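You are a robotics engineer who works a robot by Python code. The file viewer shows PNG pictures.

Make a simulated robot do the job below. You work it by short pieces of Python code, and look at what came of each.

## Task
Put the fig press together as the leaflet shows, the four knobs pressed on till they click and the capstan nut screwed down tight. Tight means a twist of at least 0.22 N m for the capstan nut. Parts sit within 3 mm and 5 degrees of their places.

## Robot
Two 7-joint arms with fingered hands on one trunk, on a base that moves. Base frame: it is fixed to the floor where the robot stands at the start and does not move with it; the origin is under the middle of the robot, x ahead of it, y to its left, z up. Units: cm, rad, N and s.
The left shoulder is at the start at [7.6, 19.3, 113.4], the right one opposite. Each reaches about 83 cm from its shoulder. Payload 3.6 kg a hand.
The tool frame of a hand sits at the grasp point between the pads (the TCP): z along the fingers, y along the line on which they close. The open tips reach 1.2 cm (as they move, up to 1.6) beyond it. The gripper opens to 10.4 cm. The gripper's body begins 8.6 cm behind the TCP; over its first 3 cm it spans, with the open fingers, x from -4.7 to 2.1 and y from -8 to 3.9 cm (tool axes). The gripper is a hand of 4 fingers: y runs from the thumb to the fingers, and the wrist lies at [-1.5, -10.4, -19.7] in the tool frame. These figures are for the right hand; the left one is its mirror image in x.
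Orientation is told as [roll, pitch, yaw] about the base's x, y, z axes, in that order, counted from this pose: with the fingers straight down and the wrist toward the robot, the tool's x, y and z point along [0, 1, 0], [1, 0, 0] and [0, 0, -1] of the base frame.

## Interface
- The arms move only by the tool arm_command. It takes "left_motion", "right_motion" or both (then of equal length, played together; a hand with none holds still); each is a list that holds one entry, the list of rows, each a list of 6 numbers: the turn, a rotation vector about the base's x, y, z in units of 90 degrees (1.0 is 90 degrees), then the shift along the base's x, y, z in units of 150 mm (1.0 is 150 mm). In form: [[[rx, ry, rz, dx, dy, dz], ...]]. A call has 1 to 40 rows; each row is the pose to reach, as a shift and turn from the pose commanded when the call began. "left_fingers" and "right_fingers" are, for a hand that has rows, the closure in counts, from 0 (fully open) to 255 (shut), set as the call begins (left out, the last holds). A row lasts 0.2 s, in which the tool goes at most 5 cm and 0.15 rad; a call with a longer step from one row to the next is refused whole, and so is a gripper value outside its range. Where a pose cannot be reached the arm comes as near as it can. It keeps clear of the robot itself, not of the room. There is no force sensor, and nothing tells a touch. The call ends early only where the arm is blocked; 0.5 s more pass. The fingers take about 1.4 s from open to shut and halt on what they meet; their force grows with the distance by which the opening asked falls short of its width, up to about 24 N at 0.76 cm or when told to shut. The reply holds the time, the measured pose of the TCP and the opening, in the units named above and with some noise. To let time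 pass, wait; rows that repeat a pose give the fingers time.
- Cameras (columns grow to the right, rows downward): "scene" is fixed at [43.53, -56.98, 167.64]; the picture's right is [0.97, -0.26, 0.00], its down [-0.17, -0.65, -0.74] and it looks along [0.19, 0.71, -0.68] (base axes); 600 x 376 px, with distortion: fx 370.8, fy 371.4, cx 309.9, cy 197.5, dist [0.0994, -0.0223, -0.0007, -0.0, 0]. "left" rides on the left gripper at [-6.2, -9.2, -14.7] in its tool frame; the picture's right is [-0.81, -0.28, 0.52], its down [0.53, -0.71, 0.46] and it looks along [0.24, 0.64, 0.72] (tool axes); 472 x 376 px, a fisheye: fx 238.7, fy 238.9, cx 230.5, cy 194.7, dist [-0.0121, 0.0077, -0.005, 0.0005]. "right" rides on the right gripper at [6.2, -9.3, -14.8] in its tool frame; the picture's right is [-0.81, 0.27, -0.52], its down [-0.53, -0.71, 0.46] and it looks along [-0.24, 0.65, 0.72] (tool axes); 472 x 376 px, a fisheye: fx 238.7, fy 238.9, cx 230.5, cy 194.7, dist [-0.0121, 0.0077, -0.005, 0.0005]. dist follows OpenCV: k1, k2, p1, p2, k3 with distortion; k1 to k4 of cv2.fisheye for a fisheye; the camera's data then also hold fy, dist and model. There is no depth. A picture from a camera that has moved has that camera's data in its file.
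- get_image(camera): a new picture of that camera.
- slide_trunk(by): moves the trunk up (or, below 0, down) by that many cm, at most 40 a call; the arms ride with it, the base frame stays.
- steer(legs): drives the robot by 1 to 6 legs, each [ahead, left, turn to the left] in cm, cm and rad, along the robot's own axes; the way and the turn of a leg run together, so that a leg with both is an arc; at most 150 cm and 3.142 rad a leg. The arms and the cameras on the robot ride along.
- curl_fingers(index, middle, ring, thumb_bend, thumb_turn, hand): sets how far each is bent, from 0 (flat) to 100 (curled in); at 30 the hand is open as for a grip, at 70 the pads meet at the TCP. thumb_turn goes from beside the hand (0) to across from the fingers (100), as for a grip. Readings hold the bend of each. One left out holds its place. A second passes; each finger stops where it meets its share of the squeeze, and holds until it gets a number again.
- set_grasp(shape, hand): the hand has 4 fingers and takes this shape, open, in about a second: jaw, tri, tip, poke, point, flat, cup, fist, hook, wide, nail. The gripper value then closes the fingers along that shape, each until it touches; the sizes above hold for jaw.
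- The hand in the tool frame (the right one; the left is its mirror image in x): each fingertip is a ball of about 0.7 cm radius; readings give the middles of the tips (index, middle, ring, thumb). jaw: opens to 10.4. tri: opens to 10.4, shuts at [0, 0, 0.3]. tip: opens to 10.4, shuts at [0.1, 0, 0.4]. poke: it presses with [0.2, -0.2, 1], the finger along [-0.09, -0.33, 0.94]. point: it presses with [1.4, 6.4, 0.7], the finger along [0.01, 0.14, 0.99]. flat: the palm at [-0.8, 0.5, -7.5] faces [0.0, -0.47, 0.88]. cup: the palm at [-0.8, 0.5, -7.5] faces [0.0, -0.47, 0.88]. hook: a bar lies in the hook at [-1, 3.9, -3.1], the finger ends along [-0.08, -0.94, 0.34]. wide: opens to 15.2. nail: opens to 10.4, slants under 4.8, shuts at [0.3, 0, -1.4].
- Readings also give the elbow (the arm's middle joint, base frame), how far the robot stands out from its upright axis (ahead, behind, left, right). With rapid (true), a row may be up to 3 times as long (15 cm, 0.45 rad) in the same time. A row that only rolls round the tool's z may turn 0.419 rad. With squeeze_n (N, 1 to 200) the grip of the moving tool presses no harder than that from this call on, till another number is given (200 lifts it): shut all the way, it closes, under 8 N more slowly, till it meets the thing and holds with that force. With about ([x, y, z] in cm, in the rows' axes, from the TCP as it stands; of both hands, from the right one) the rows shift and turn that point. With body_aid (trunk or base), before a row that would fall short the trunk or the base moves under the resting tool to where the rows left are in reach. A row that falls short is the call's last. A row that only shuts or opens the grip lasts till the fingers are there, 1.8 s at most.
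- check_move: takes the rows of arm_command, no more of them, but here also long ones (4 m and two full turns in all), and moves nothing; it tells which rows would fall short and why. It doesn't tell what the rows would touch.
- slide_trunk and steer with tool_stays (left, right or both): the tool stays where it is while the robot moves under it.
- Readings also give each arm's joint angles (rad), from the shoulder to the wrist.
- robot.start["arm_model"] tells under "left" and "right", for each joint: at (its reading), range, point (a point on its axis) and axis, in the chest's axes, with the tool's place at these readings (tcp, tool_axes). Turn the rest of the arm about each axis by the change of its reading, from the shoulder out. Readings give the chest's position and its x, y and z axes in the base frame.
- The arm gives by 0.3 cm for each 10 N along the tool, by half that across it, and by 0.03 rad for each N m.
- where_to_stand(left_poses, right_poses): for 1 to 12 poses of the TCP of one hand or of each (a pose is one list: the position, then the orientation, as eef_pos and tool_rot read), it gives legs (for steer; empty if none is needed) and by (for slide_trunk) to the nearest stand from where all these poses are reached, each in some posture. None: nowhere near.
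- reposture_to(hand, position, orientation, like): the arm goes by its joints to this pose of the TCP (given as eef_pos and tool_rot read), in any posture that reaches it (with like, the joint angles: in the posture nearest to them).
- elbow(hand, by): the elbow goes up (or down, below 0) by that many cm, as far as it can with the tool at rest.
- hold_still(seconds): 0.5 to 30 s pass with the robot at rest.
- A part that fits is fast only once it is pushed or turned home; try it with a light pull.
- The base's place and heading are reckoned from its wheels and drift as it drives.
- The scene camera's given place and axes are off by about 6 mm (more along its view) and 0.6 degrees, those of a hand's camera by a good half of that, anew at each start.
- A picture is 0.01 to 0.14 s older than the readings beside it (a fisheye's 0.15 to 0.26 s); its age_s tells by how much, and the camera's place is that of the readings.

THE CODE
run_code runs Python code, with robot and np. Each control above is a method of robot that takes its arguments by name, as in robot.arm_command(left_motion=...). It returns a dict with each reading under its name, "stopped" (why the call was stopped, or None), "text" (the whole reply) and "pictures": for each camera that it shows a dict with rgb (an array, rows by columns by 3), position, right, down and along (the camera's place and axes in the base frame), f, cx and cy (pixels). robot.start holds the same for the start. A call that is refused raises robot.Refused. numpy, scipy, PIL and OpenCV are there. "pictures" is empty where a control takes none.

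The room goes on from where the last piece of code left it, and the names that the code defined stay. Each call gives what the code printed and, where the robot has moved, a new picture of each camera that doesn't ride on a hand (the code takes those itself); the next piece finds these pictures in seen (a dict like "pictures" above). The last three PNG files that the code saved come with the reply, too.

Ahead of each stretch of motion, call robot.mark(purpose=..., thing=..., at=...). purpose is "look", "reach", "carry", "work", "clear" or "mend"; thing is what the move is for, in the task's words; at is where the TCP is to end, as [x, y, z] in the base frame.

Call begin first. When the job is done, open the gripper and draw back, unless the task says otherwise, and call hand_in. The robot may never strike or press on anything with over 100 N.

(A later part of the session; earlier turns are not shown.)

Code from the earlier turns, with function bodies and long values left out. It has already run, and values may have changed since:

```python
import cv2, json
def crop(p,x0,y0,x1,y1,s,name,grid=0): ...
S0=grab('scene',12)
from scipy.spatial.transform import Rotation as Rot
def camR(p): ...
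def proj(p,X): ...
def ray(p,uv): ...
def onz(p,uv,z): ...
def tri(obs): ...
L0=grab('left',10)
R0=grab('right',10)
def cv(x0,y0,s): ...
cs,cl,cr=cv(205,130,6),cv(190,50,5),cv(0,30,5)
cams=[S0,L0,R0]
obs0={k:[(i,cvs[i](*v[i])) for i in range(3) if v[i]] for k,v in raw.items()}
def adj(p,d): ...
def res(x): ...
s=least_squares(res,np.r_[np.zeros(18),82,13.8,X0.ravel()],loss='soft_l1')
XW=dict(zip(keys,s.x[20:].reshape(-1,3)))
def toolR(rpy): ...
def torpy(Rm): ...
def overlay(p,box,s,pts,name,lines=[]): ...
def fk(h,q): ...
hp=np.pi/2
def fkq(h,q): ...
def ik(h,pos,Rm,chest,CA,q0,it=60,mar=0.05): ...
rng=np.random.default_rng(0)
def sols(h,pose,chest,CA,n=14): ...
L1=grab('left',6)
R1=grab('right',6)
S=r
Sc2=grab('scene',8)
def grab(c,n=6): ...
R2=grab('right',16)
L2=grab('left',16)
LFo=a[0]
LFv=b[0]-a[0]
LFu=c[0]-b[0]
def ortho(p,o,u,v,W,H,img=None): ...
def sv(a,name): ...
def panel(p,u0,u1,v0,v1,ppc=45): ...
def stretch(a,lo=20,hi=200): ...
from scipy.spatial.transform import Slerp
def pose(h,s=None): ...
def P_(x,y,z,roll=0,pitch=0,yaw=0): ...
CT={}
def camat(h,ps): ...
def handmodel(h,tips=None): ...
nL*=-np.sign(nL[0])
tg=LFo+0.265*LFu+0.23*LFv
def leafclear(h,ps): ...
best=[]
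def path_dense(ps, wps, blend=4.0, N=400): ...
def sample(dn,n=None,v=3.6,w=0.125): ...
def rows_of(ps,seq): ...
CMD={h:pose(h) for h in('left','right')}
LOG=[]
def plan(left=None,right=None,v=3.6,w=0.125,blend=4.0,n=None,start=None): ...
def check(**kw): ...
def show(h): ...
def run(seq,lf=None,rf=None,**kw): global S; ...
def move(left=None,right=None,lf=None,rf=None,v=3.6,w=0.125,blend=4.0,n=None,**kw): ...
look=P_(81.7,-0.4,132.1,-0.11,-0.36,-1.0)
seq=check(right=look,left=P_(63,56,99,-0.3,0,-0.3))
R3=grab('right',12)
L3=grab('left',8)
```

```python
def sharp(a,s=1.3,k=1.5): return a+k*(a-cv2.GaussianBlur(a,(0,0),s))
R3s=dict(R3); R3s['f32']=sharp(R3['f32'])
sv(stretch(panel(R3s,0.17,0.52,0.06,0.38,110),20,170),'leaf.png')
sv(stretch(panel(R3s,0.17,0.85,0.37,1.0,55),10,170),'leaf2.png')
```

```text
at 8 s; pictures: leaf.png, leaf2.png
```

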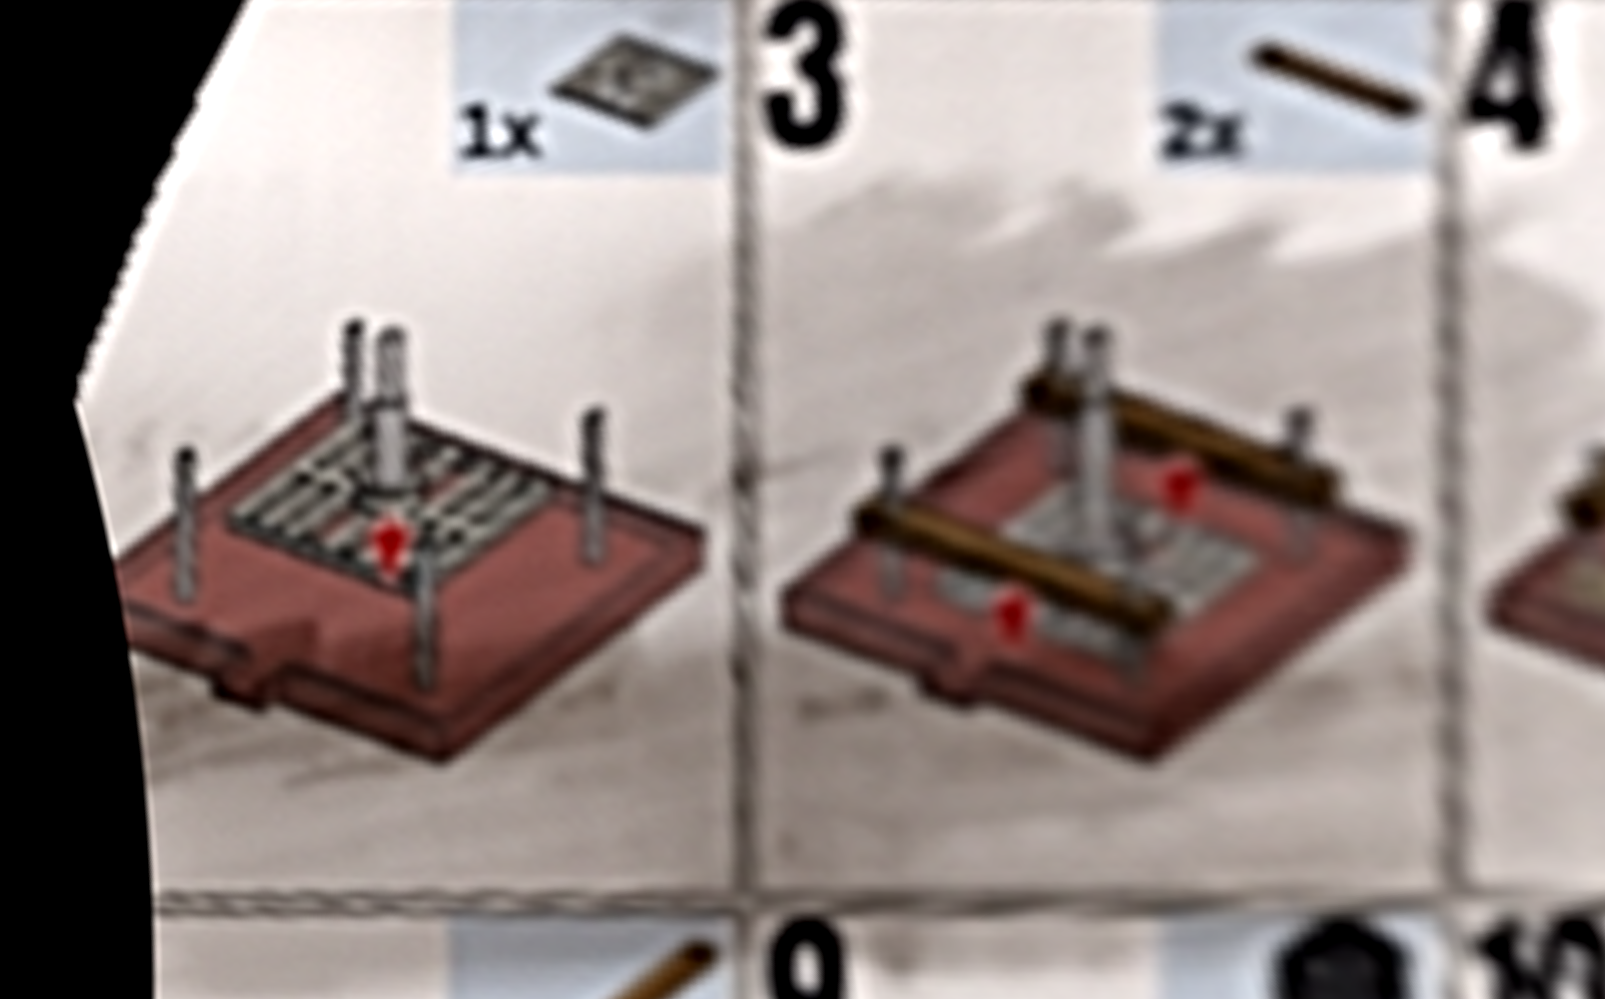

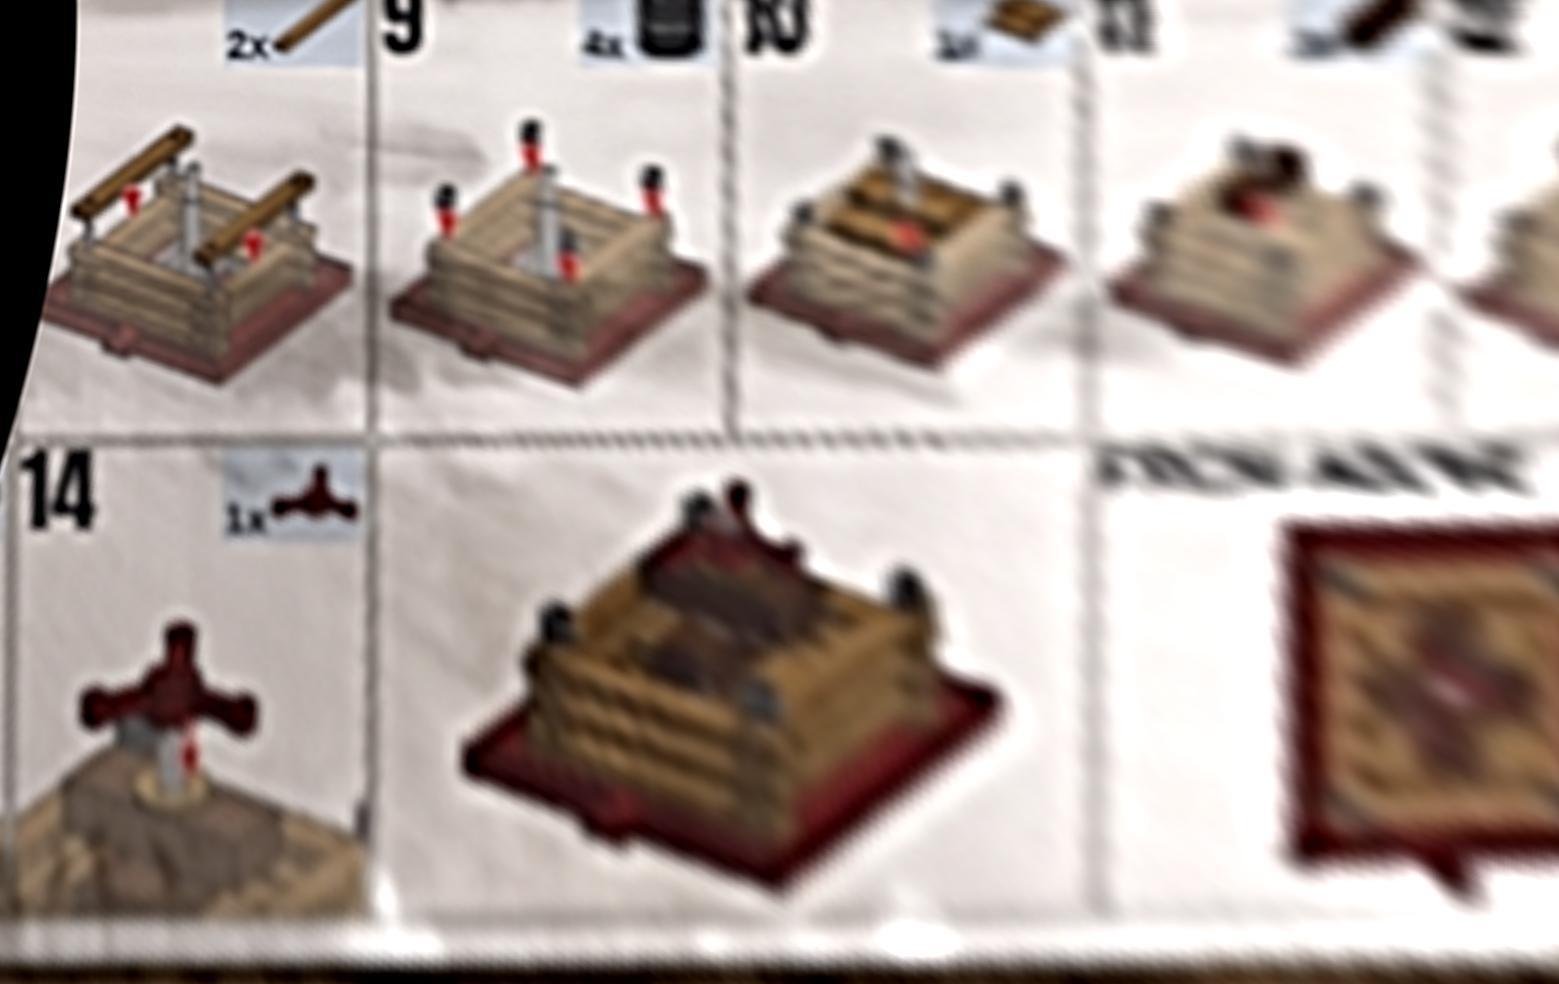

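```python
def chest(): return np.array(S['chest position']),np.array(S['chest axes'])
def fkw(h,q):
    c,A=chest(); t,Rm,pts,_=fkq(h,np.array(q)); return (t@A+c,A.T@Rm),pts@A+c
def track(h,seq,q=None):
    q=np.array(S[h+'_joint angles']) if q is None else q; out=[]
    for t,Rm in seq:
        q,e,pts=ik(h,t,Rm,*chest(),q,mar=0.02); out.append((q,e,pts))
    return out
A_=P_(56,0,120,0,0,0)
seq=plan(right=A_); tr=track('right',seq['right']); qA=tr[-1][0]; print(qA,tr[-1][1],tr[-1][2][3])
print([round(float(leafclear('right',p)[0]),1) for p in seq['right']])
for B in([60,5,100,0,0,1.2],[56,2,102,0,0,0.8],[66,8,97,0,0,hp]):
  o=[a for a in sols('right',B,*chest(),n=60) if a[1][5]<0 and a[1][0]>0.8]
  o.sort(key=lambda a:np.abs(a[1][:4]-qA[:4]).sum()-a[0])
  qB=o[0][1]; print('B',B,qB,o[0][2])
  for k in np.linspace(0,1,9):
    ps,pts=fkw('right',qA+(qB-qA)*k); sp=handmodel('right'); X=ps[0]+sp[:,:3]@ps[1].T
    print('  ',ps[0],'xmax',round((X[:,0]+sp[:,3]).max(),1),'ymax',round((X[:,1]+sp[:,3]).max(),1),'zmin',round((X[:,2]-sp[:,3]).min(),1))
```

```text
[ 2.64  1.33 -1.73  2.27 -1.62  1.48 -2.21] 0.00028582306137092824 [ 28.53 -22.87 130.18]
[6.4, 7.5, 8.8, 10.1, 11.5, 13.0, 14.5, 16.1, 17.7, 18.8, 19.4]
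B [60, 5, 100, 0, 0, 1.2] [ 2.38  1.14 -2.27  1.92  2.11 -0.71 -0.77] [ 34.83 -20.69 128.74]
   [ 56.   0. 120.] xmax 63.0 ymax 8.6 zmin 118.8
   [ 51.66  10.47 119.53] xmax 59.0 ymax 12.5 zmin 115.4
   [ 49.95  17.72 125.27] xmax 57.3 ymax 20.3 zmin 118.7
   [ 54.2   19.86 132.39] xmax 60.5 ymax 23.3 zmin 124.3
   [ 63.16  17.06 134.85] xmax 65.5 ymax 22.5 zmin 125.4
   [ 71.79  11.46 129.49] xmax 73.1 ymax 18.5 zmin 121.7
   [ 74.74   6.17 118.14] xmax 76.0 ymax 13.6 zmin 114.6
   [ 69.96   3.78 106.37] xmax 73.7 ymax 10.8 zmin 104.7
   [ 60.   5. 100.] xmax 65.7 ymax 11.6 zmin 98.8
B [56, 2, 102, 0, 0, 0.8] [ 2.32  1.45 -2.06  2.21  1.59 -0.81 -0.07] [ 26.88 -23.89 125.05]
   [ 56.   0. 120.] xmax 63.0 ymax 8.6 zmin 118.8
   [ 52.15  10.02 119.73] xmax 59.4 ymax 11.6 zmin 115.8
   [ 50.18  16.81 125.04] xmax 57.0 ymax 18.8 zmin 118.5
   [ 52.92  18.51 131.89] xmax 57.8 ymax 21.7 zmin 123.8
   [ 59.71  15.36 135.02] xmax 61.8 ymax 21.0 zmin 125.7
   [ 66.76   9.57 131.25] xmax 68.1 ymax 16.7 zmin 121.8
   [ 69.54   4.17 121.45] xmax 71.2 ymax 11.3 zmin 115.7
   [ 65.62   1.47 109.95] xmax 70.6 ymax 8.2 zmin 108.1
   [ 56.   2. 102.] xmax 63.1 ymax 7.6 zmin 100.8
B [66, 8, 97, 0, 0, 1.5707963267948966] [ 1.79  0.89 -1.57  1.47  2.08 -1.13 -1.16] [ 42.07 -15.72 120.61]
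   [ 56.   0. 120.] xmax 63.0 ymax 8.6 zmin 118.8
   [ 53.77  11.41 121.24] xmax 61.1 ymax 13.7 zmin 117.4
   [ 54.52  18.71 128.91] xmax 61.7 ymax 21.4 zmin 123.0
   [ 61.4   19.36 137.14] xmax 67.1 ymax 22.9 zmin 128.7
   [ 72.48  14.22 138.84] xmax 76.6 ymax 19.9 zmin 126.8
   [ 81.87   7.16 130.85] xmax 84.6 ymax 14.2 zmin 123.4
   [ 83.93   2.77 116.37] xmax 85.8 ymax 10.5 zmin 112.1
   [ 77.34   3.47 102.86] xmax 80.3 ymax 11.1 zmin 100.0
   [66.  8. 97.] xmax 73.0 ymax 15.0 zmin 95.8
at 8 s; pictures: none, as the robot has not moved
```

```python
robot.mark(purpose="reach",thing="slat",at=[69.3,10.9,96])
run(seq)
S=robot.reposture_to(hand='right',position=[56,2,102],orientation=[0,0,0.8],like=[2.1,1.2,-1.8,2.2,1.55,-0.9,-0.05])
CMD['right']=P_(56,2,102,0,0,0.8); show('right'); print(S['stopped'])
R4=grab('right',6)
seq=check(right=P_(69.3,10.0,96,0,0,hp))
```

```text
right pos [ 55.97   0.24 120.07] rpy [-0.2 -0.2  0.1] err [-0.03  0.24  0.07] [-0.23 -0.17  0.11] w 10.39 elbow [ 28.9  -22.78 129.91] q [ 2.63  1.33 -1.7   2.27 -1.62  1.5  -2.2 ]
right pos [ 56.07   2.02 102.07] rpy [-0.1  0.  46. ] err [0.07 0.02 0.07] [-0.08 -0.08  0.11] w 10.39 elbow [ 26.85 -23.97 123.87] q [ 1.99  1.47 -1.7   2.21  1.57 -0.86 -0.07]
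None
right 8 every row is in reach
right fingertips at the last pose, as now bent (base frame): [[68.7, 15.8, 95.7], [70.4, 15.9, 95.6], [72.1, 15.9, 96.0], [69.3, 4.1, 95.8]]
at 15 s; pictures: scene
```

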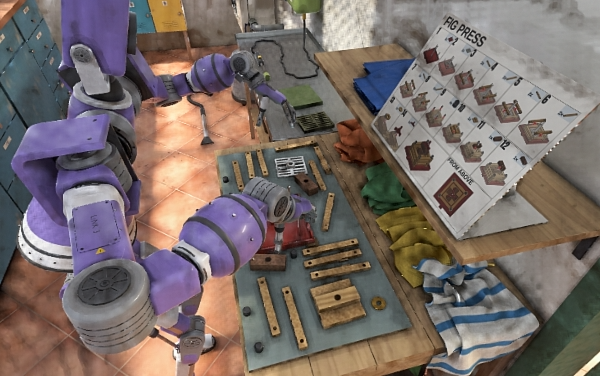

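```python
run(seq)
S=robot.set_grasp(shape='tri',hand='right')
robot.mark(purpose="reach",thing="drain grate",at=[67,52.8,83])
S=robot.set_grasp(shape='tip',hand='left')
print(S['text'])
R5=grab('right',6); L5=grab('left',6); Sc5=grab('scene',4)
crop(R5,0,0,472,376,3,'r.png',20); crop(L5,0,0,472,376,3,'l.png',20); crop(Sc5,200,30,360,170,8,'s.png')
```

```text
right pos [69.17  9.92 95.97] rpy [ 0.3  0.1 90. ] err [-0.13 -0.08 -0.03] [-0.11  0.29  0.01] w 10.39 elbow [ 44.81 -12.66 120.31] q [ 1.79  0.76 -1.6   1.29  2.11 -1.13 -1.22]
time_s: 18.8
left_eef_pos: [62.87, 55.94, 99.17]
left_tool_rot: [-0.3, -0.002, -0.3]
left_width: 10.35
left_shape: tip
left_bend: [31.0, 92.0, 94.0, 30.0, 97.0]
left_fingertips: [[0.02, 5.71, 0.28], [0.89, -0.27, -4.61], [2.58, -0.63, -5.3], [0.02, -5.91, 0.19]]
left_joint angles: [0.644, 0.993, -0.056, 1.855, 1.335, -1.286, 0.101]
left_elbow: [27.98, 71.55, 108.3]
right_eef_pos: [69.16, 9.9, 95.99]
right_tool_rot: [0.004, 0.0, 1.568]
right_width: 10.21
right_shape: tri
right_bend: [31.0, 30.0, 95.0, 30.0, 97.0]
right_fingertips: [[0.73, 5.85, 0.33], [-0.8, 5.93, 0.42], [-2.53, -0.75, -5.48], [-0.05, -6.02, 0.18]]
right_joint angles: [1.792, 0.761, -1.599, 1.297, 2.11, -1.131, -1.211]
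right_elbow: [45.1, -12.65, 120.06]
trunk travel left (down, up): [-46.5, 7.1]
robot x, y, heading: [15.37, 26.25, -0.005]
stands out: [60.0, 26.0, 52.6, 45.2]
chest position: [18.79, 26.21, 124.61]
chest axes: [[0.9333, -0.0019, -0.359], [0.002, 1.0, 0.0], [0.359, -0.0007, 0.9333]]
at 19 s; pictures: scene, r.png, l.png, s.png
```

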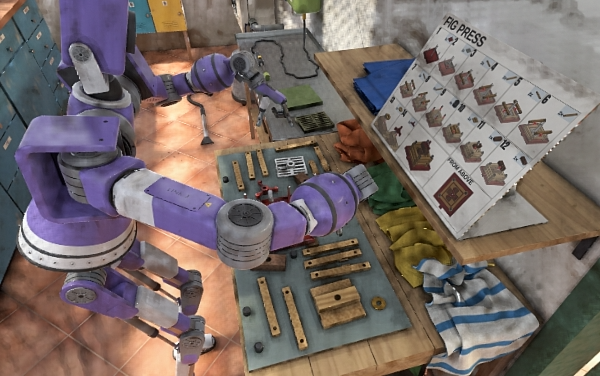

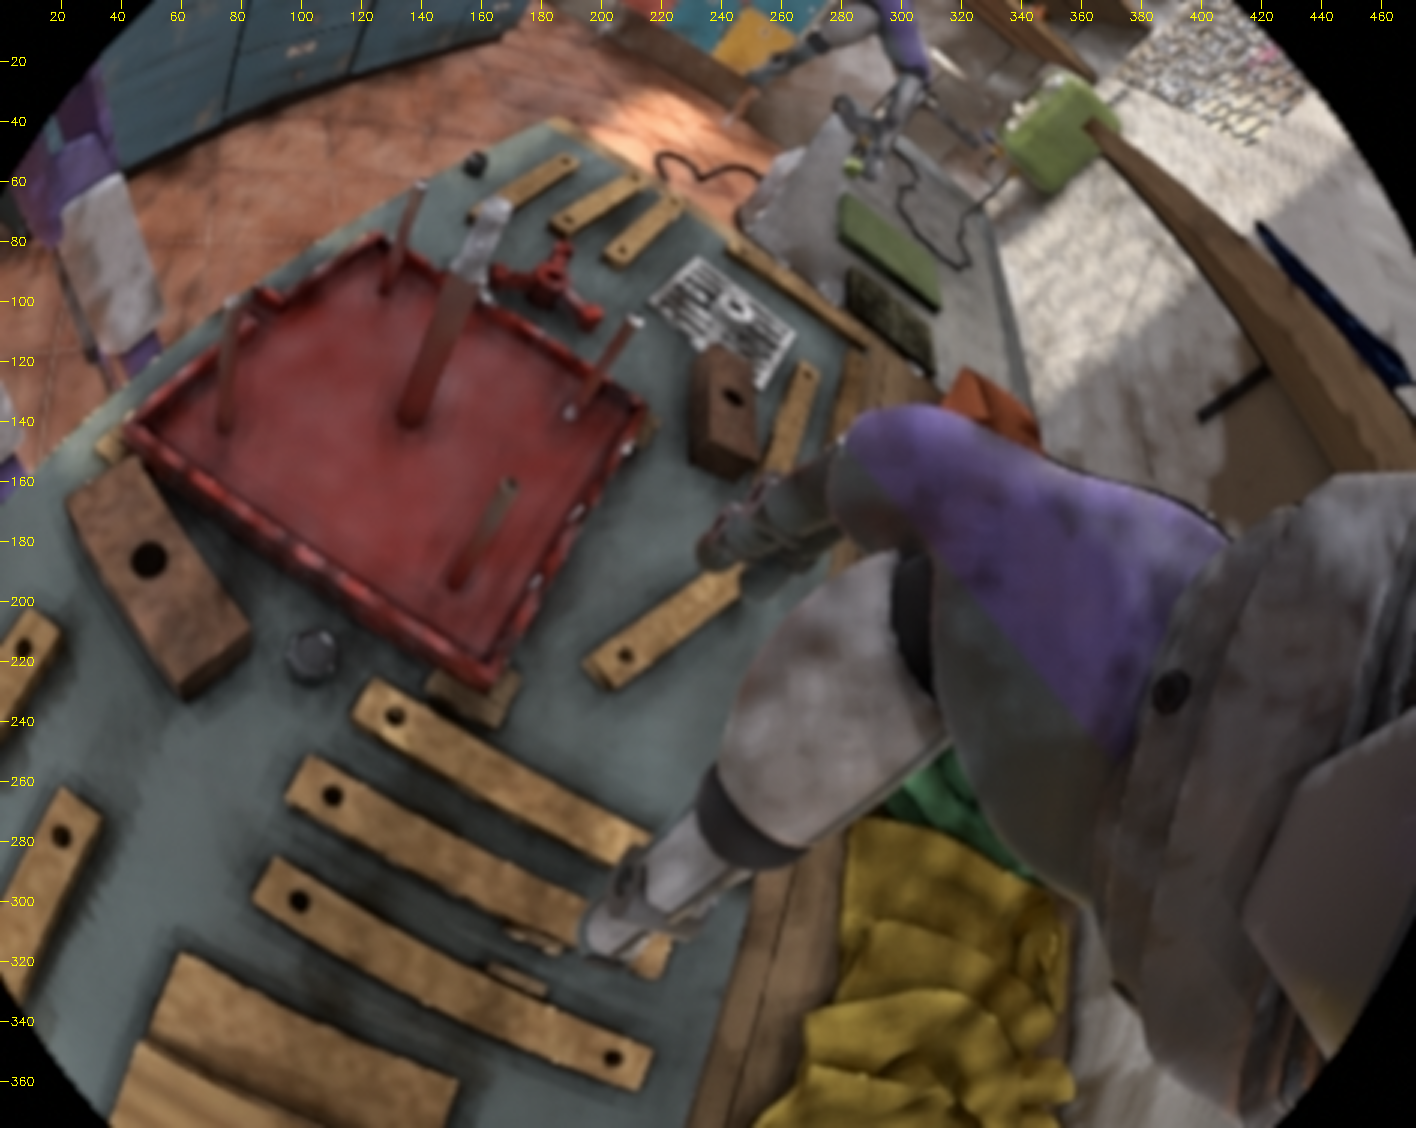

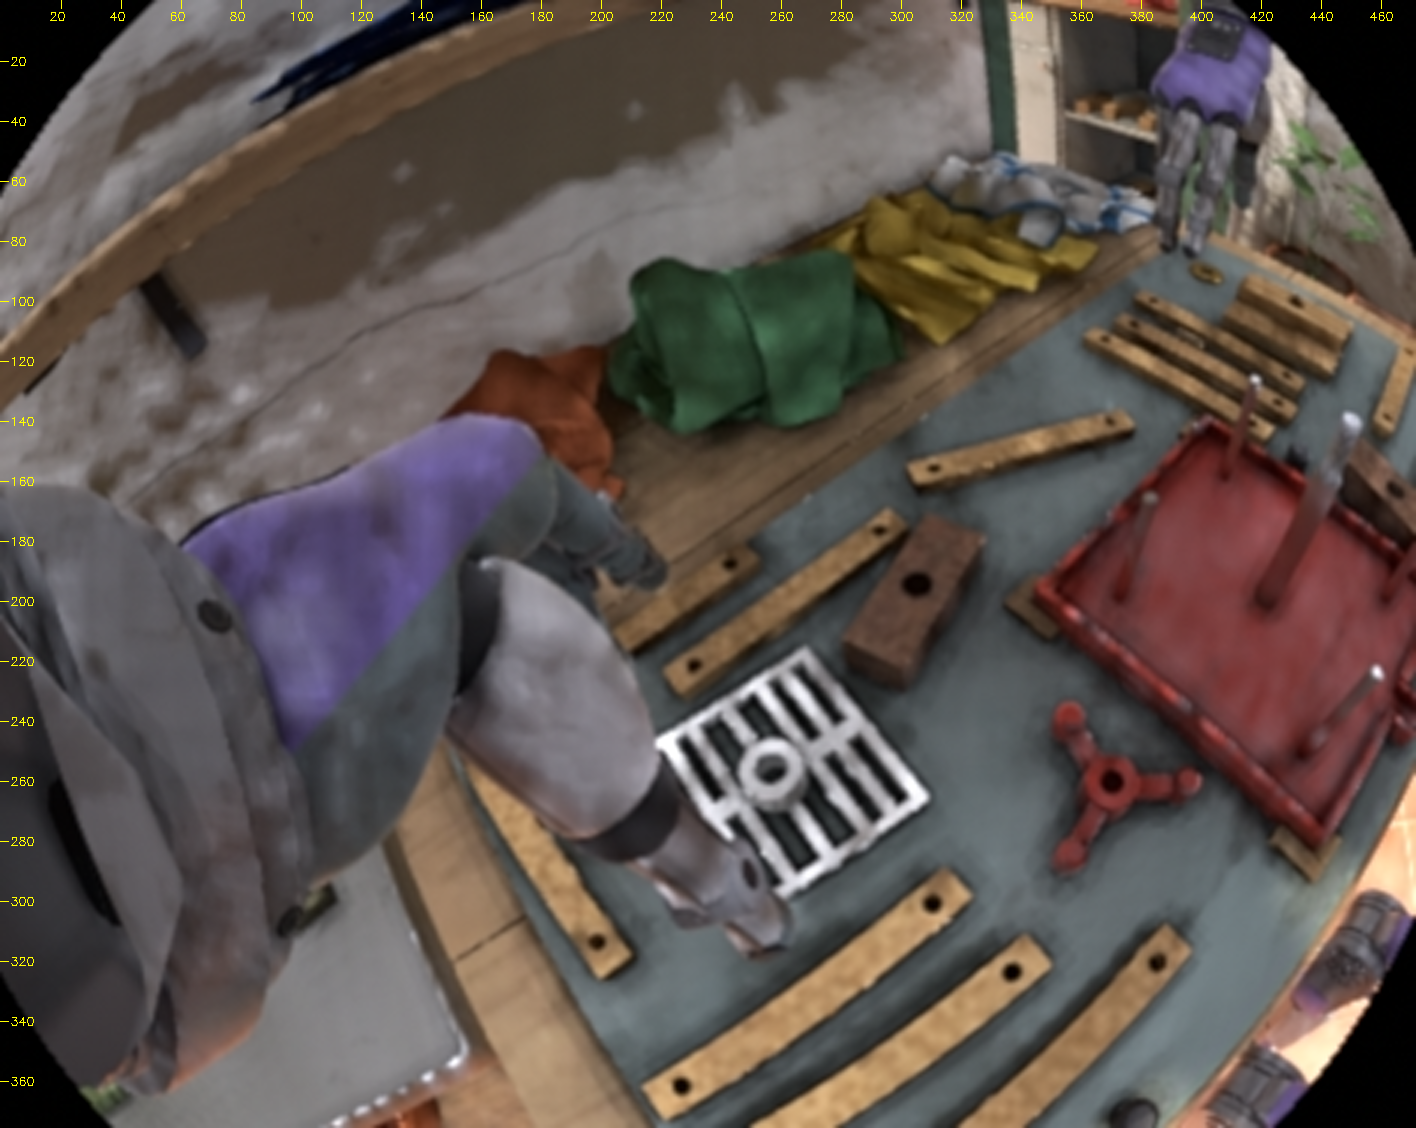

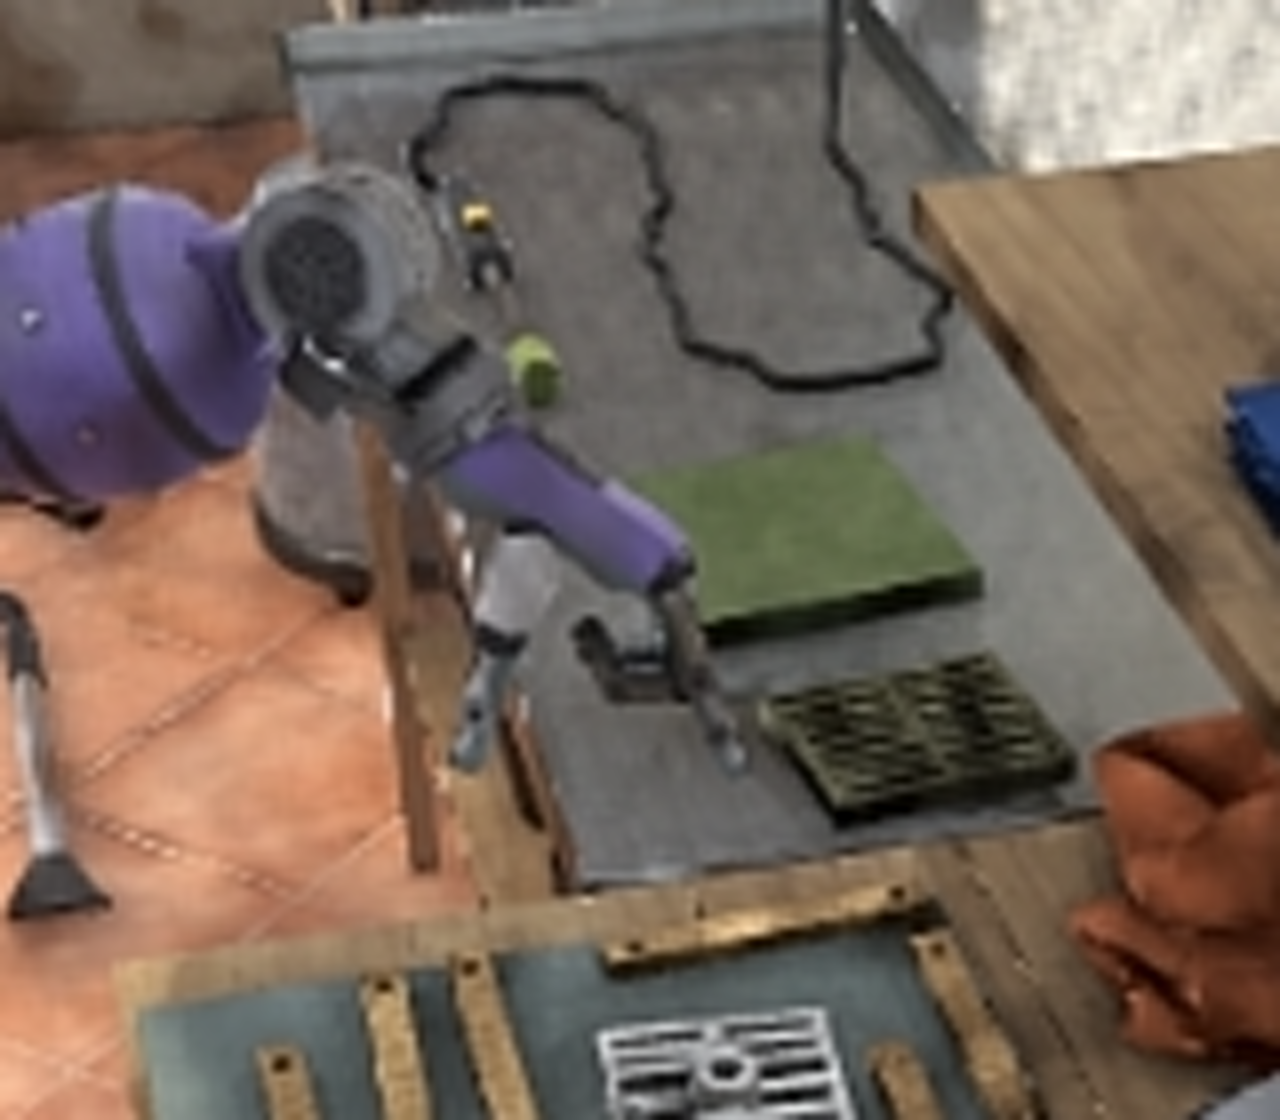

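```python
def findhole(p,X,rad=0.47,ring=0.95,search=0.9,ax=None,ret=False):
    # dark disc in a lighter surround, on the horizontal plane through X
    st_=0.04; n=int((search+ring)/st_)+1; g=np.arange(-n,n+1)*st_
    A,B=np.meshgrid(g,g); e1,e2=(np.array([1.,0,0]),np.array([0,1.,0])) if ax is None else ax
    m=proj(p,X+A.reshape(-1,1)*e1+B.reshape(-1,1)*e2).reshape(len(g),len(g),2).astype(np.float32)
    c=m[n,n]; H,W=p['f32'].shape[:2]
    if not(4<c[0]<W-5 and 4<c[1]<H-5): return None
    f=p['f32'].astype(np.float32); im=cv2.remap(f[...,0]*1.3-f[...,2]*0.6,m[...,0],m[...,1],cv2.INTER_CUBIC)
    k=int(ring/st_); a,b=np.meshgrid(np.arange(-k,k+1)*st_,np.arange(-k,k+1)*st_); r=np.hypot(a,b)
    T=cv2.GaussianBlur((r>rad).astype(np.float32),(0,0),3); Mk=(r<=ring).astype(np.float32)
    cc=cv2.matchTemplate(im,T,cv2.TM_CCOEFF_NORMED,mask=Mk); cc=np.nan_to_num(cc,nan=-1,posinf=-1,neginf=-1)
    j,i=np.unravel_index(cc.argmax(),cc.shape)
    if min(i,j)==0 or i==cc.shape[1]-1 or j==cc.shape[0]-1: return None
    sub=lambda l,c,r:0.5*(l-r)/(l-2*c+r-1e-12)
    di=sub(*cc[j,i-1:i+2]); dj=sub(*cc[j-1:j+2,i])
    Y=X+g[k]*e1+g[k]*e2+(i+di)*st_*e1+(j+dj)*st_*e2
    win=im[j:j+2*k+1,i:i+2*k+1]; con=win[(r>rad*1.3)&(r<ring)].mean()-win[r<rad*.6].mean()
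    return proj(p,Y)[0],float(cc.max()),float(con),Y
CAL={'scene':np.zeros(6),'left':np.zeros(6),'right':np.zeros(6),'pre':np.zeros(3)}
for i,c in enumerate(['scene','left','right']):
    Rm=camR(cams[i]); CAL[c]=np.r_[Rm@s.x[6*i:6*i+3],Rm@s.x[6*i+3:6*i+6]]
def calib(p,cal=None,d=None):
    cal=cal or CAL; c=cal[p['cam']]; q=dict(p); Rm=camR(p); pos=p['position']+Rm.T@c[:3]
    Rm=cv2.Rodrigues(c[3:])[0].T@Rm
    if p.get('pre'):
        Z=cv2.Rodrigues(np.array([0,0,cal['pre'][2]]))[0]; pos=Z@pos+[*cal['pre'][:2],0]; Rm=Rm@Z.T
    if d is not None: pos=pos+d[:3]; Rm=Rm@cv2.Rodrigues(np.array(d[3:]))[0].T
    q['position']=pos; q['right'],q['down'],q['along']=Rm; return q
for p,c,pre in((S0,'scene',0),(Sc2,'scene',0),(L0,'left',1),(R0,'right',1),(L1,'left',1),(R1,'right',1)): p['cam']=c; p['pre']=pre
VIEWS={'S0':S0,'L0':L0,'R0':R0,'L1':L1,'R1':R1,'L2':L2,'R2':R2,'L3':L3,'L5':L5,'R4':R4,'R5':R5}
HOLES=[a+b for a in 'ABCDEFGHIJKL' for b in '12']; BIG={'blk1':(0.9,1.6),'blk2':(0.9,1.6),'plate':(0.9,1.6),'nut':(0.65,1.15)}
OBS={}; DV={}
def detect(vn,names=None,search=0.8,verbose=True):
    p=calib(VIEWS[vn],d=DV.get(vn)); o={}
    for k in names or HOLES+list(BIG):
        if k not in XW: continue
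        v=XW[k]-p['position']; D=np.linalg.norm(v)
        if -v[2]/D<0.42 or v@p['along']/D<0.45: continue
        r=findhole(p,XW[k],*BIG.get(k,(0.47,0.9)),search=search)
        if r and r[1]>0.8 and r[2]>(25 if k in BIG else 35): o[k]=(r[0],0.3 if k not in BIG else 0.5); 
    OBS.setdefault(vn,{}).update(o)
    if verbose: print(vn,len(o),' '.join(f"{k}({(o[k][0]-proj(p,XW[k])[0])[0]:.1f},{(o[k][0]-proj(p,XW[k])[0])[1]:.1f})" for k in o))
for vn in VIEWS: detect(vn)
```

```text
S0 20 A1(-0.2,-0.1) A2(-0.3,-0.2) B1(-0.1,-0.1) B2(-0.1,-0.0) C2(-0.1,-0.0) E1(-0.1,0.1) G1(-0.1,-0.2) H1(0.2,-0.0) H2(-0.1,-0.2) I1(-0.2,0.0) I2(-0.2,0.0) J1(0.0,0.1) J2(-0.3,0.1) K1(0.0,0.1) K2(-0.1,0.1) L1(0.0,0.1) L2(-0.0,-0.1) blk1(-0.0,0.3) blk2(-0.1,0.1) plate(-0.0,0.2)
L0 12 A1(0.1,0.0) B2(-0.2,0.1) C2(-0.3,0.1) D1(-0.5,0.3) J1(-0.2,-0.1) K1(-0.1,-0.2) K2(-0.2,-0.1) L1(0.1,-0.3) blk1(-0.0,-0.2) blk2(-0.2,0.3) plate(-0.1,-0.1) nut(0.1,-0.1)
R0 11 A2(-0.1,-0.2) B2(-0.2,-0.2) H1(0.2,0.2) J1(-0.1,0.0) K1(0.1,0.4) K2(-0.0,0.2) L1(0.2,0.2) blk1(0.1,-0.3) blk2(-0.1,0.2) plate(-0.2,0.1) nut(-0.1,0.0)
L1 9 A2(-1.0,1.2) B1(-1.5,1.3) B2(-1.2,0.9) C1(-1.0,0.8) K1(-0.6,0.8) K2(-0.5,1.2) blk1(-0.4,0.5) blk2(-0.7,1.3) plate(-0.5,1.1)
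R1 8 A2(-0.0,0.3) H1(0.1,0.1) I1(-0.5,0.4) J1(-0.2,-0.3) K2(-0.7,0.1) blk1(-0.2,0.5) blk2(-0.3,0.2) plate(-0.6,0.4)
L2 10 A1(-2.0,-0.5) A2(-2.2,-0.3) B1(-2.3,-0.2) B2(-2.2,-0.5) C1(-1.9,-0.6) C2(-2.2,-0.5) E2(-3.4,-0.0) H1(-1.8,-0.8) blk1(-2.5,-0.0) nut(-2.4,-0.5)
R2 11 A1(-0.1,-1.9) A2(-0.4,-2.0) B1(-0.0,-2.3) B2(-0.1,-2.1) C1(0.1,-1.8) C2(-0.2,-2.1) D1(0.4,-2.3) blk1(-0.1,-2.2) blk2(-0.5,-1.3) plate(0.3,-0.6) nut(-0.6,-1.5)
L3 13 A2(-4.2,0.1) B2(-4.3,-0.5) C1(-2.7,-1.7) C2(-4.0,-0.5) D1(-3.1,-1.1) E2(-3.3,0.7) F1(-2.2,-0.5) F2(-2.8,1.0) G1(-2.9,0.9) G2(-3.1,0.7) L1(-2.1,0.4) blk1(-3.6,0.7) nut(-4.2,0.3)
L5 12 A2(-4.1,-1.3) B2(-4.4,-1.8) C1(-2.8,-2.8) C2(-4.1,-2.0) D1(-3.1,-2.2) E2(-3.3,-0.1) F1(-2.6,-1.3) F2(-3.1,0.0) G1(-3.1,-0.0) blk1(-3.8,-0.2) plate(-2.2,-1.0) nut(-4.4,-1.1)
R4 7 G2(-2.7,-3.3) H1(-2.5,-3.1) H2(-3.3,-2.4) I1(-3.1,-3.6) I2(-3.1,-1.3) J1(-3.6,-4.2) blk1(-1.0,-0.8)
R5 9 G2(0.0,-2.8) H1(0.8,-2.5) I1(1.0,-3.8) J1(1.2,-4.3) J2(-1.3,-3.5) K1(2.8,-3.0) L1(2.3,-4.1) blk1(-0.5,-0.3) blk2(2.5,-2.9)
at 19 s; pictures: none, as the robot has not moved
```

```python
from scipy.sparse import lil_matrix
c3=cv(0,0,3)
def man(vn,conv,w=0.7,**kw):
    for k,v in kw.items(): OBS.setdefault(vn,{})[k]=(conv(*v),w)
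for k,o in obs0.items():
    for i,uv in o:
        vn=['S0','L0','R0'][i]
        if k not in OBS[vn]: OBS[vn][k]=(uv,0.6 if len(k)==2 else 0.9)
man('L5',c3,rNL=(1377,672),rFL=(1150,498),rFR=(1255,380),post=(1352,421),grate=(773,767),gr3=(808,647),gr4=(929,797),gr2=(657,741))
man('L5',c3,1.5,bNL=(1306,750),bFL=(1122,598),bFR=(1228,475),bNR=(1388,597),bpost=(1268,600))
man('L3',c3,rNL=(1375,672),rFL=(1145,497),post=(1350,420),grate=(770,765),gr3=(806,646),gr4=(928,795),gr2=(655,739))
man('R5',c3,rNL=(422,186),rFL=(636,321),rFR=(511,484),rNR=(232,303),post=(497,207),kn2=(313,650),grate=(736,302))
man('R5',c3,1.5,bNL=(385,292),bFL=(570,413),bFR=(455,585),bNR=(224,428),bpost=(411,420))
man('R2',c3,rNL=(375,886),rFL=(466,711),rFR=(633,806),rNR=(568,981),post=(542,832),grate=(265,546),kn3=(731,1110),kn4=(818,1116))
man('L2',c3,grate=(1074,601),rNL=(1400,595),rFL=(1291,468))
RODS={'rNL':(-1,1),'rFL':(1,1),'rFR':(1,-1),'rNR':(-1,-1)}
GP=dict(z0=82.4,Ls=14.0,cx=54.7,cy=24.9,th=0.,zr=90.3)
def rodxy(k,g=None):
    g=g or GP; a,b=np.array(RODS[k])*g['Ls']/2; c,s_=np.cos(g['th']),np.sin(g['th'])
    return np.array([g['cx']+c*a-s_*b,g['cy']+s_*a+c*b,g['zr']])
def BA(sp=0.07,sr=0.0015,verbose=True,views=None):
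    vs=[v for v in (views or VIEWS) if OBS.get(v)]; hv=[v for v in vs if VIEWS[v]['cam']!='scene']
    ks=sorted({k for v in vs for k in OBS[v]}); ki={k:i for i,k in enumerate(ks)}; gk=list(GP)
    x0=np.r_[CAL['scene'],CAL['left'],CAL['right'],CAL['pre'],[GP[k] for k in gk],np.ravel([DV.get(v,np.zeros(6)) for v in hv]),np.ravel([XW[k] for k in ks])]
    o1=21+len(gk); o2=o1+6*len(hv)
    lite={v:{k:w for k,w in VIEWS[v].items() if k not in('rgb','f32')} for v in vs}
    dat={v:(np.array([ki[k] for k in OBS[v]]),np.array([o[0] for o in OBS[v].values()]),np.array([o[1] for o in OBS[v].values()])) for v in vs}
    XP=np.array([XW[k] for k in ks])
    def un(x): return {'scene':x[:6],'left':x[6:12],'right':x[12:18],'pre':x[18:21]},dict(zip(gk,x[21:o1])),dict(zip(hv,x[o1:o2].reshape(-1,6))),x[o2:].reshape(-1,3)
    def rv(x,parts=False):
        cal,g,dv,X=un(x); r=[]
        for v in vs:
            i,uv,w=dat[v]; r.append(((proj(calib(lite[v],cal,dv.get(v)),X[i])-uv)/w[:,None]))
        if parts: return dict(zip(vs,r))
        r=[a.ravel() for a in r]
        r+=[x[:6]/[.4,.4,.6,.008,.008,.008],x[6:12]/[.25,.25,.3,.005,.005,.005],x[12:18]/[.25,.25,.3,.005,.005,.005],x[18:21]/[1,1,.02]]
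        r.append((x[o1:o2].reshape(-1,6)/[sp,sp,sp,sr,sr,sr]).ravel()); r.append((X-XP).ravel()/5)
        r.append([(X[ki[k]][2]-g['z0'])/0.02 for k in HOLES if k in ki])
        r.append([(np.linalg.norm(X[ki[a+'1']]-X[ki[a+'2']])-g['Ls'])/0.01 for a in 'ABCDEFGHIJKL' if a+'1' in ki and a+'2' in ki])
        for k in RODS:
            r.append((X[ki[k]]-rodxy(k,g))/0.01)
            if 'b'+k[1:] in ki: r.append((X[ki['b'+k[1:]]]-X[ki[k]])[:2]/0.02)
        for k in('post','bpost'): r.append((X[ki[k]][:2]-[g['cx'],g['cy']])/0.02)
        return np.concatenate(r)
    x=x0.copy()
    for it in range(6):
        r0=rv(x); J=np.empty((len(r0),len(x)))
        if it in(0,2):
            for j in range(len(x)):
                y=x.copy(); y[j]+=1e-5; J[:,j]=(rv(y)-r0)/1e-5
            Jk=J
        nob=sum(2*len(OBS[v]) for v in vs); w=np.ones(len(r0)); w[:nob]=1/np.sqrt(1+(r0[:nob]/2)**2)
        Jw=Jk*w[:,None]; Hs=Jw.T@Jw; x=x-np.linalg.solve(Hs,Jw.T@(r0*w))
    sd=np.sqrt(np.diag(np.linalg.inv(Hs))); cal,g,dv,X=un(x)
    CAL.update(cal); GP.update(g); DV.update(dv); XW.update(dict(zip(ks,X)))
    if verbose:
        for c in('scene','left','right'): print(c,CAL[c][:3],np.degrees(CAL[c][3:]))
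        print('pre',CAL['pre'],{k:round(float(v),4) for k,v in GP.items()},'sd',np.round(sd[21:o1],3))
        pr=rv(x,True)
        for v in vs: print(v,len(pr[v]),'rms %.2f'%np.sqrt((pr[v]**2).mean()),(dv[v]*[1,1,1,57.3,57.3,57.3]) if v in dv else '',[k for k,e in zip(OBS[v],pr[v]) if np.abs(e).max()>3])
BA()
for vn in VIEWS: detect(vn,search=0.5,verbose=False)
BA()
for k in XW: print(k,XW[k],end='; ')
```

```text
scene [ 0.16  0.02 -0.37] [0.22 0.66 0.37]
left [ 0.22  0.27 -0.8 ] [ 0.33  0.19 -0.16]
right [-0.23  0.17 -0.07] [ 0.07  0.15 -0.07]
pre [ 0.31  0.32 -0.  ] {'z0': 82.1043, 'Ls': 13.9831, 'cx': 54.6077, 'cy': 25.0849, 'th': -0.0036, 'zr': 90.089} sd [0.2  0.04 0.08 0.08 0.   0.19]
S0 50 rms 0.39  []
L0 43 rms 0.49 [-0.01  0.04 -0.03  0.05  0.02  0.04] []
R0 43 rms 0.50 [-0.01  0.04 -0.07  0.03  0.04 -0.01] []
L1 9 rms 0.69 [ 0.04 -0.07 -0.02 -0.16 -0.05  0.  ] []
R1 8 rms 0.55 [-0.02 -0.    0.04  0.01 -0.   -0.  ] []
L2 13 rms 0.70 [ 0.02  0.03 -0.02  0.07 -0.02 -0.06] []
R2 19 rms 0.61 [ 0.04  0.07 -0.11  0.08 -0.    0.02] []
L3 20 rms 0.53 [ 0.01 -0.    0.06 -0.04 -0.    0.02] []
L5 25 rms 0.43 [-0.1   0.05  0.02  0.06  0.03 -0.02] []
R4 7 rms 0.95 [ 0.11 -0.14  0.07 -0.11 -0.16 -0.05] []
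R5 21 rms 0.49 [-0.08 -0.    0.06  0.02  0.06  0.04] []
scene [ 0.14 -0.   -0.32] [0.21 0.67 0.4 ]
left [ 0.21  0.28 -0.78] [ 0.33  0.2  -0.16]
right [-0.23  0.17 -0.05] [ 0.08  0.14 -0.09]
pre [ 0.3   0.38 -0.  ] {'z0': 82.1056, 'Ls': 13.981, 'cx': 54.6105, 'cy': 25.1077, 'th': -0.004, 'zr': 90.092} sd [0.2  0.04 0.08 0.08 0.   0.19]
S0 50 rms 0.40  []
L0 43 rms 0.50 [-0.01  0.03 -0.04  0.05  0.02  0.05] []
R0 43 rms 0.51 [-0.01  0.04 -0.07  0.03  0.04 -0.03] []
L1 10 rms 0.70 [ 0.04 -0.07 -0.02 -0.17 -0.05  0.01] []
R1 8 rms 0.55 [-0.01 -0.    0.04  0.01 -0.   -0.01] []
L2 13 rms 0.71 [ 0.02  0.03 -0.02  0.07 -0.02 -0.06] []
R2 19 rms 0.63 [ 0.04  0.08 -0.11  0.1  -0.01  0.  ] []
L3 21 rms 0.53 [ 0.01  0.    0.06 -0.03 -0.    0.01] []
L5 26 rms 0.43 [-0.1   0.05  0.02  0.06  0.03 -0.02] []
R4 11 rms 0.86 [ 0.11 -0.17  0.06 -0.15 -0.18  0.05] []
R5 21 rms 0.46 [-0.09  0.01  0.07  0.02  0.08 -0.01] []
A1 [47.05 60.03 82.11]; A2 [47.25 46.05 82.11]; B1 [52.68 65.09 82.11]; B2 [51.99 51.12 82.11]; C1 [57.04 65.61 82.11]; C2 [56.97 51.63 82.11]; D1 [65.32 65.22 82.1 ]; E2 [79.86 46.79 82.1 ]; F1 [75.32 52.62 82.11]; F2 [75.2  38.64 82.1 ]; G1 [76.47 32.39 82.1 ]; G2 [70.4  19.8  82.11]; H1 [62.31 11.07 82.11]; H2 [76.29 10.9  82.1 ]; I1 [61.67  6.71 82.11]; I2 [75.65  6.9  82.1 ]; J1 [62.42  2.41 82.11]; J2 [76.39  1.84 82.1 ]; K1 [47.32  3.97 82.11]; K2 [ 48.02 -10.    82.11]; L1 [53.21 -0.89 82.1 ]; L2 [ 53.61 -14.87  82.11]; blk1 [69.85 40.77 83.73]; blk2 [50.19  9.98 83.73]; plate [65.17 -7.15 84.05]; nut [54.99 41.65 83.16]; washer [75.82 -9.9  81.24]; grate [67.   53.15 83.22]; rNL [47.65 32.13 90.09]; rFL [61.63 32.07 90.09]; rFR [61.57 18.09 90.09]; rNR [47.59 18.14 90.09]; post [54.61 25.1  95.59]; bNL [47.65 32.13 82.13]; bFL [61.63 32.07 82.01]; bFR [61.57 18.09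 81.96]; bNR [47.59 18.14 82.09]; bpost [54.61 25.11 81.76]; kn1 [42.58 51.49 81.77]; kn2 [57.93 11.48 82.18]; kn3 [42.12 -3.39 81.79]; tNL [44.12 35.64 82.7 ]; tNR [44.02 14.68 82.99]; tFR [65.04 14.37 82.64]; tFL [65.37 35.54 82.47]; gr1 [62.22 59.4  81.5 ]; gr2 [72.44 56.85 82.7 ]; gr3 [72.04 47.12 81.77]; gr4 [61.15 48.11 81.54]; D2 [79.28 66.05 82.11]; E1 [79.86 60.77 82.11]; kn4 [ 43.55 -13.46  81.8 ];
at 19 s; pictures: none, as the robot has not moved
```

```python
def V(vn): return calib(VIEWS[vn],d=DV.get(vn))
print('mat',tri([(V('S0'),cs(75,157)),(V('L2'),c3(1075,955))]),tri([(V('S0'),cs(1243,1180)),(V('L0'),cl(1032,52)),(V('L3'),c3(1183,238))]))
def box(c,yaw,l,w,z0,z1):
    u=np.array([np.cos(yaw),np.sin(yaw),0]);v=np.array([-u[1],u[0],0]); c=np.array([c[0],c[1],0.])
    cs_=[c+a*l/2*u+b*w/2*v for a,b in((1,1),(1,-1),(-1,-1),(-1,1),(1,1))]
    sub=lambda a,b:np.linspace(a,b,8)
    L=[np.vstack([sub(cs_[i],cs_[i+1]) for i in range(4)])+[0,0,z] for z in(z0,z1)]
    return L+[np.array([q+[0,0,z0],q+[0,0,z1]]) for q in cs_[:4]]
def circ(c,r,z=None):
    t=np.linspace(0,2*np.pi,33); return np.c_[c[0]+r*np.cos(t),c[1]+r*np.sin(t),np.full(33,c[2] if z is None else z)]
def slat(a):
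    d=XW[a+'2']-XW[a+'1']; return (XW[a+'1']+XW[a+'2'])/2,np.arctan2(d[1],d[0])
ZM=80.9
L=[]
for a in 'ABCDEFGHIJKL':
    c,y=slat(a); L+=box(c,y,17,2.2,ZM,82.1)+[circ(XW[a+'1'],.47),circ(XW[a+'2'],.47)]
L+=box(XW['grate'],np.radians(-5.5),11,11,ZM,81.5)+[circ(XW['grate'],1.6),circ(XW['grate'],0.95),circ(XW['grate'],1.6,81.5)]
for k in RODS: L+=[np.array([XW[k],XW[k]-[0,0,8.2]])]
L+=[np.array([XW['post'],XW['post']-[0,0,13.7]])]
overlay(V('L5'),(200,160,410,376),7,[],'l.png',L); overlay(V('R5'),(0,150,240,376),6,[],'r.png',L)
crop(L5,205,205,325,310,11,'l2.png',10)
```

```text
mat (array([41.04, 67.97, 80.89]), [array([-0., -0.]), array([ 0.1, -0. ])]) (array([ 81.51, -17.82,  80.34]), [array([0.3, 0.4]), array([-0.6,  0.4]), array([ 0.6, -0.3])])
at 19 s; pictures: l.png, r.png, l2.png
```

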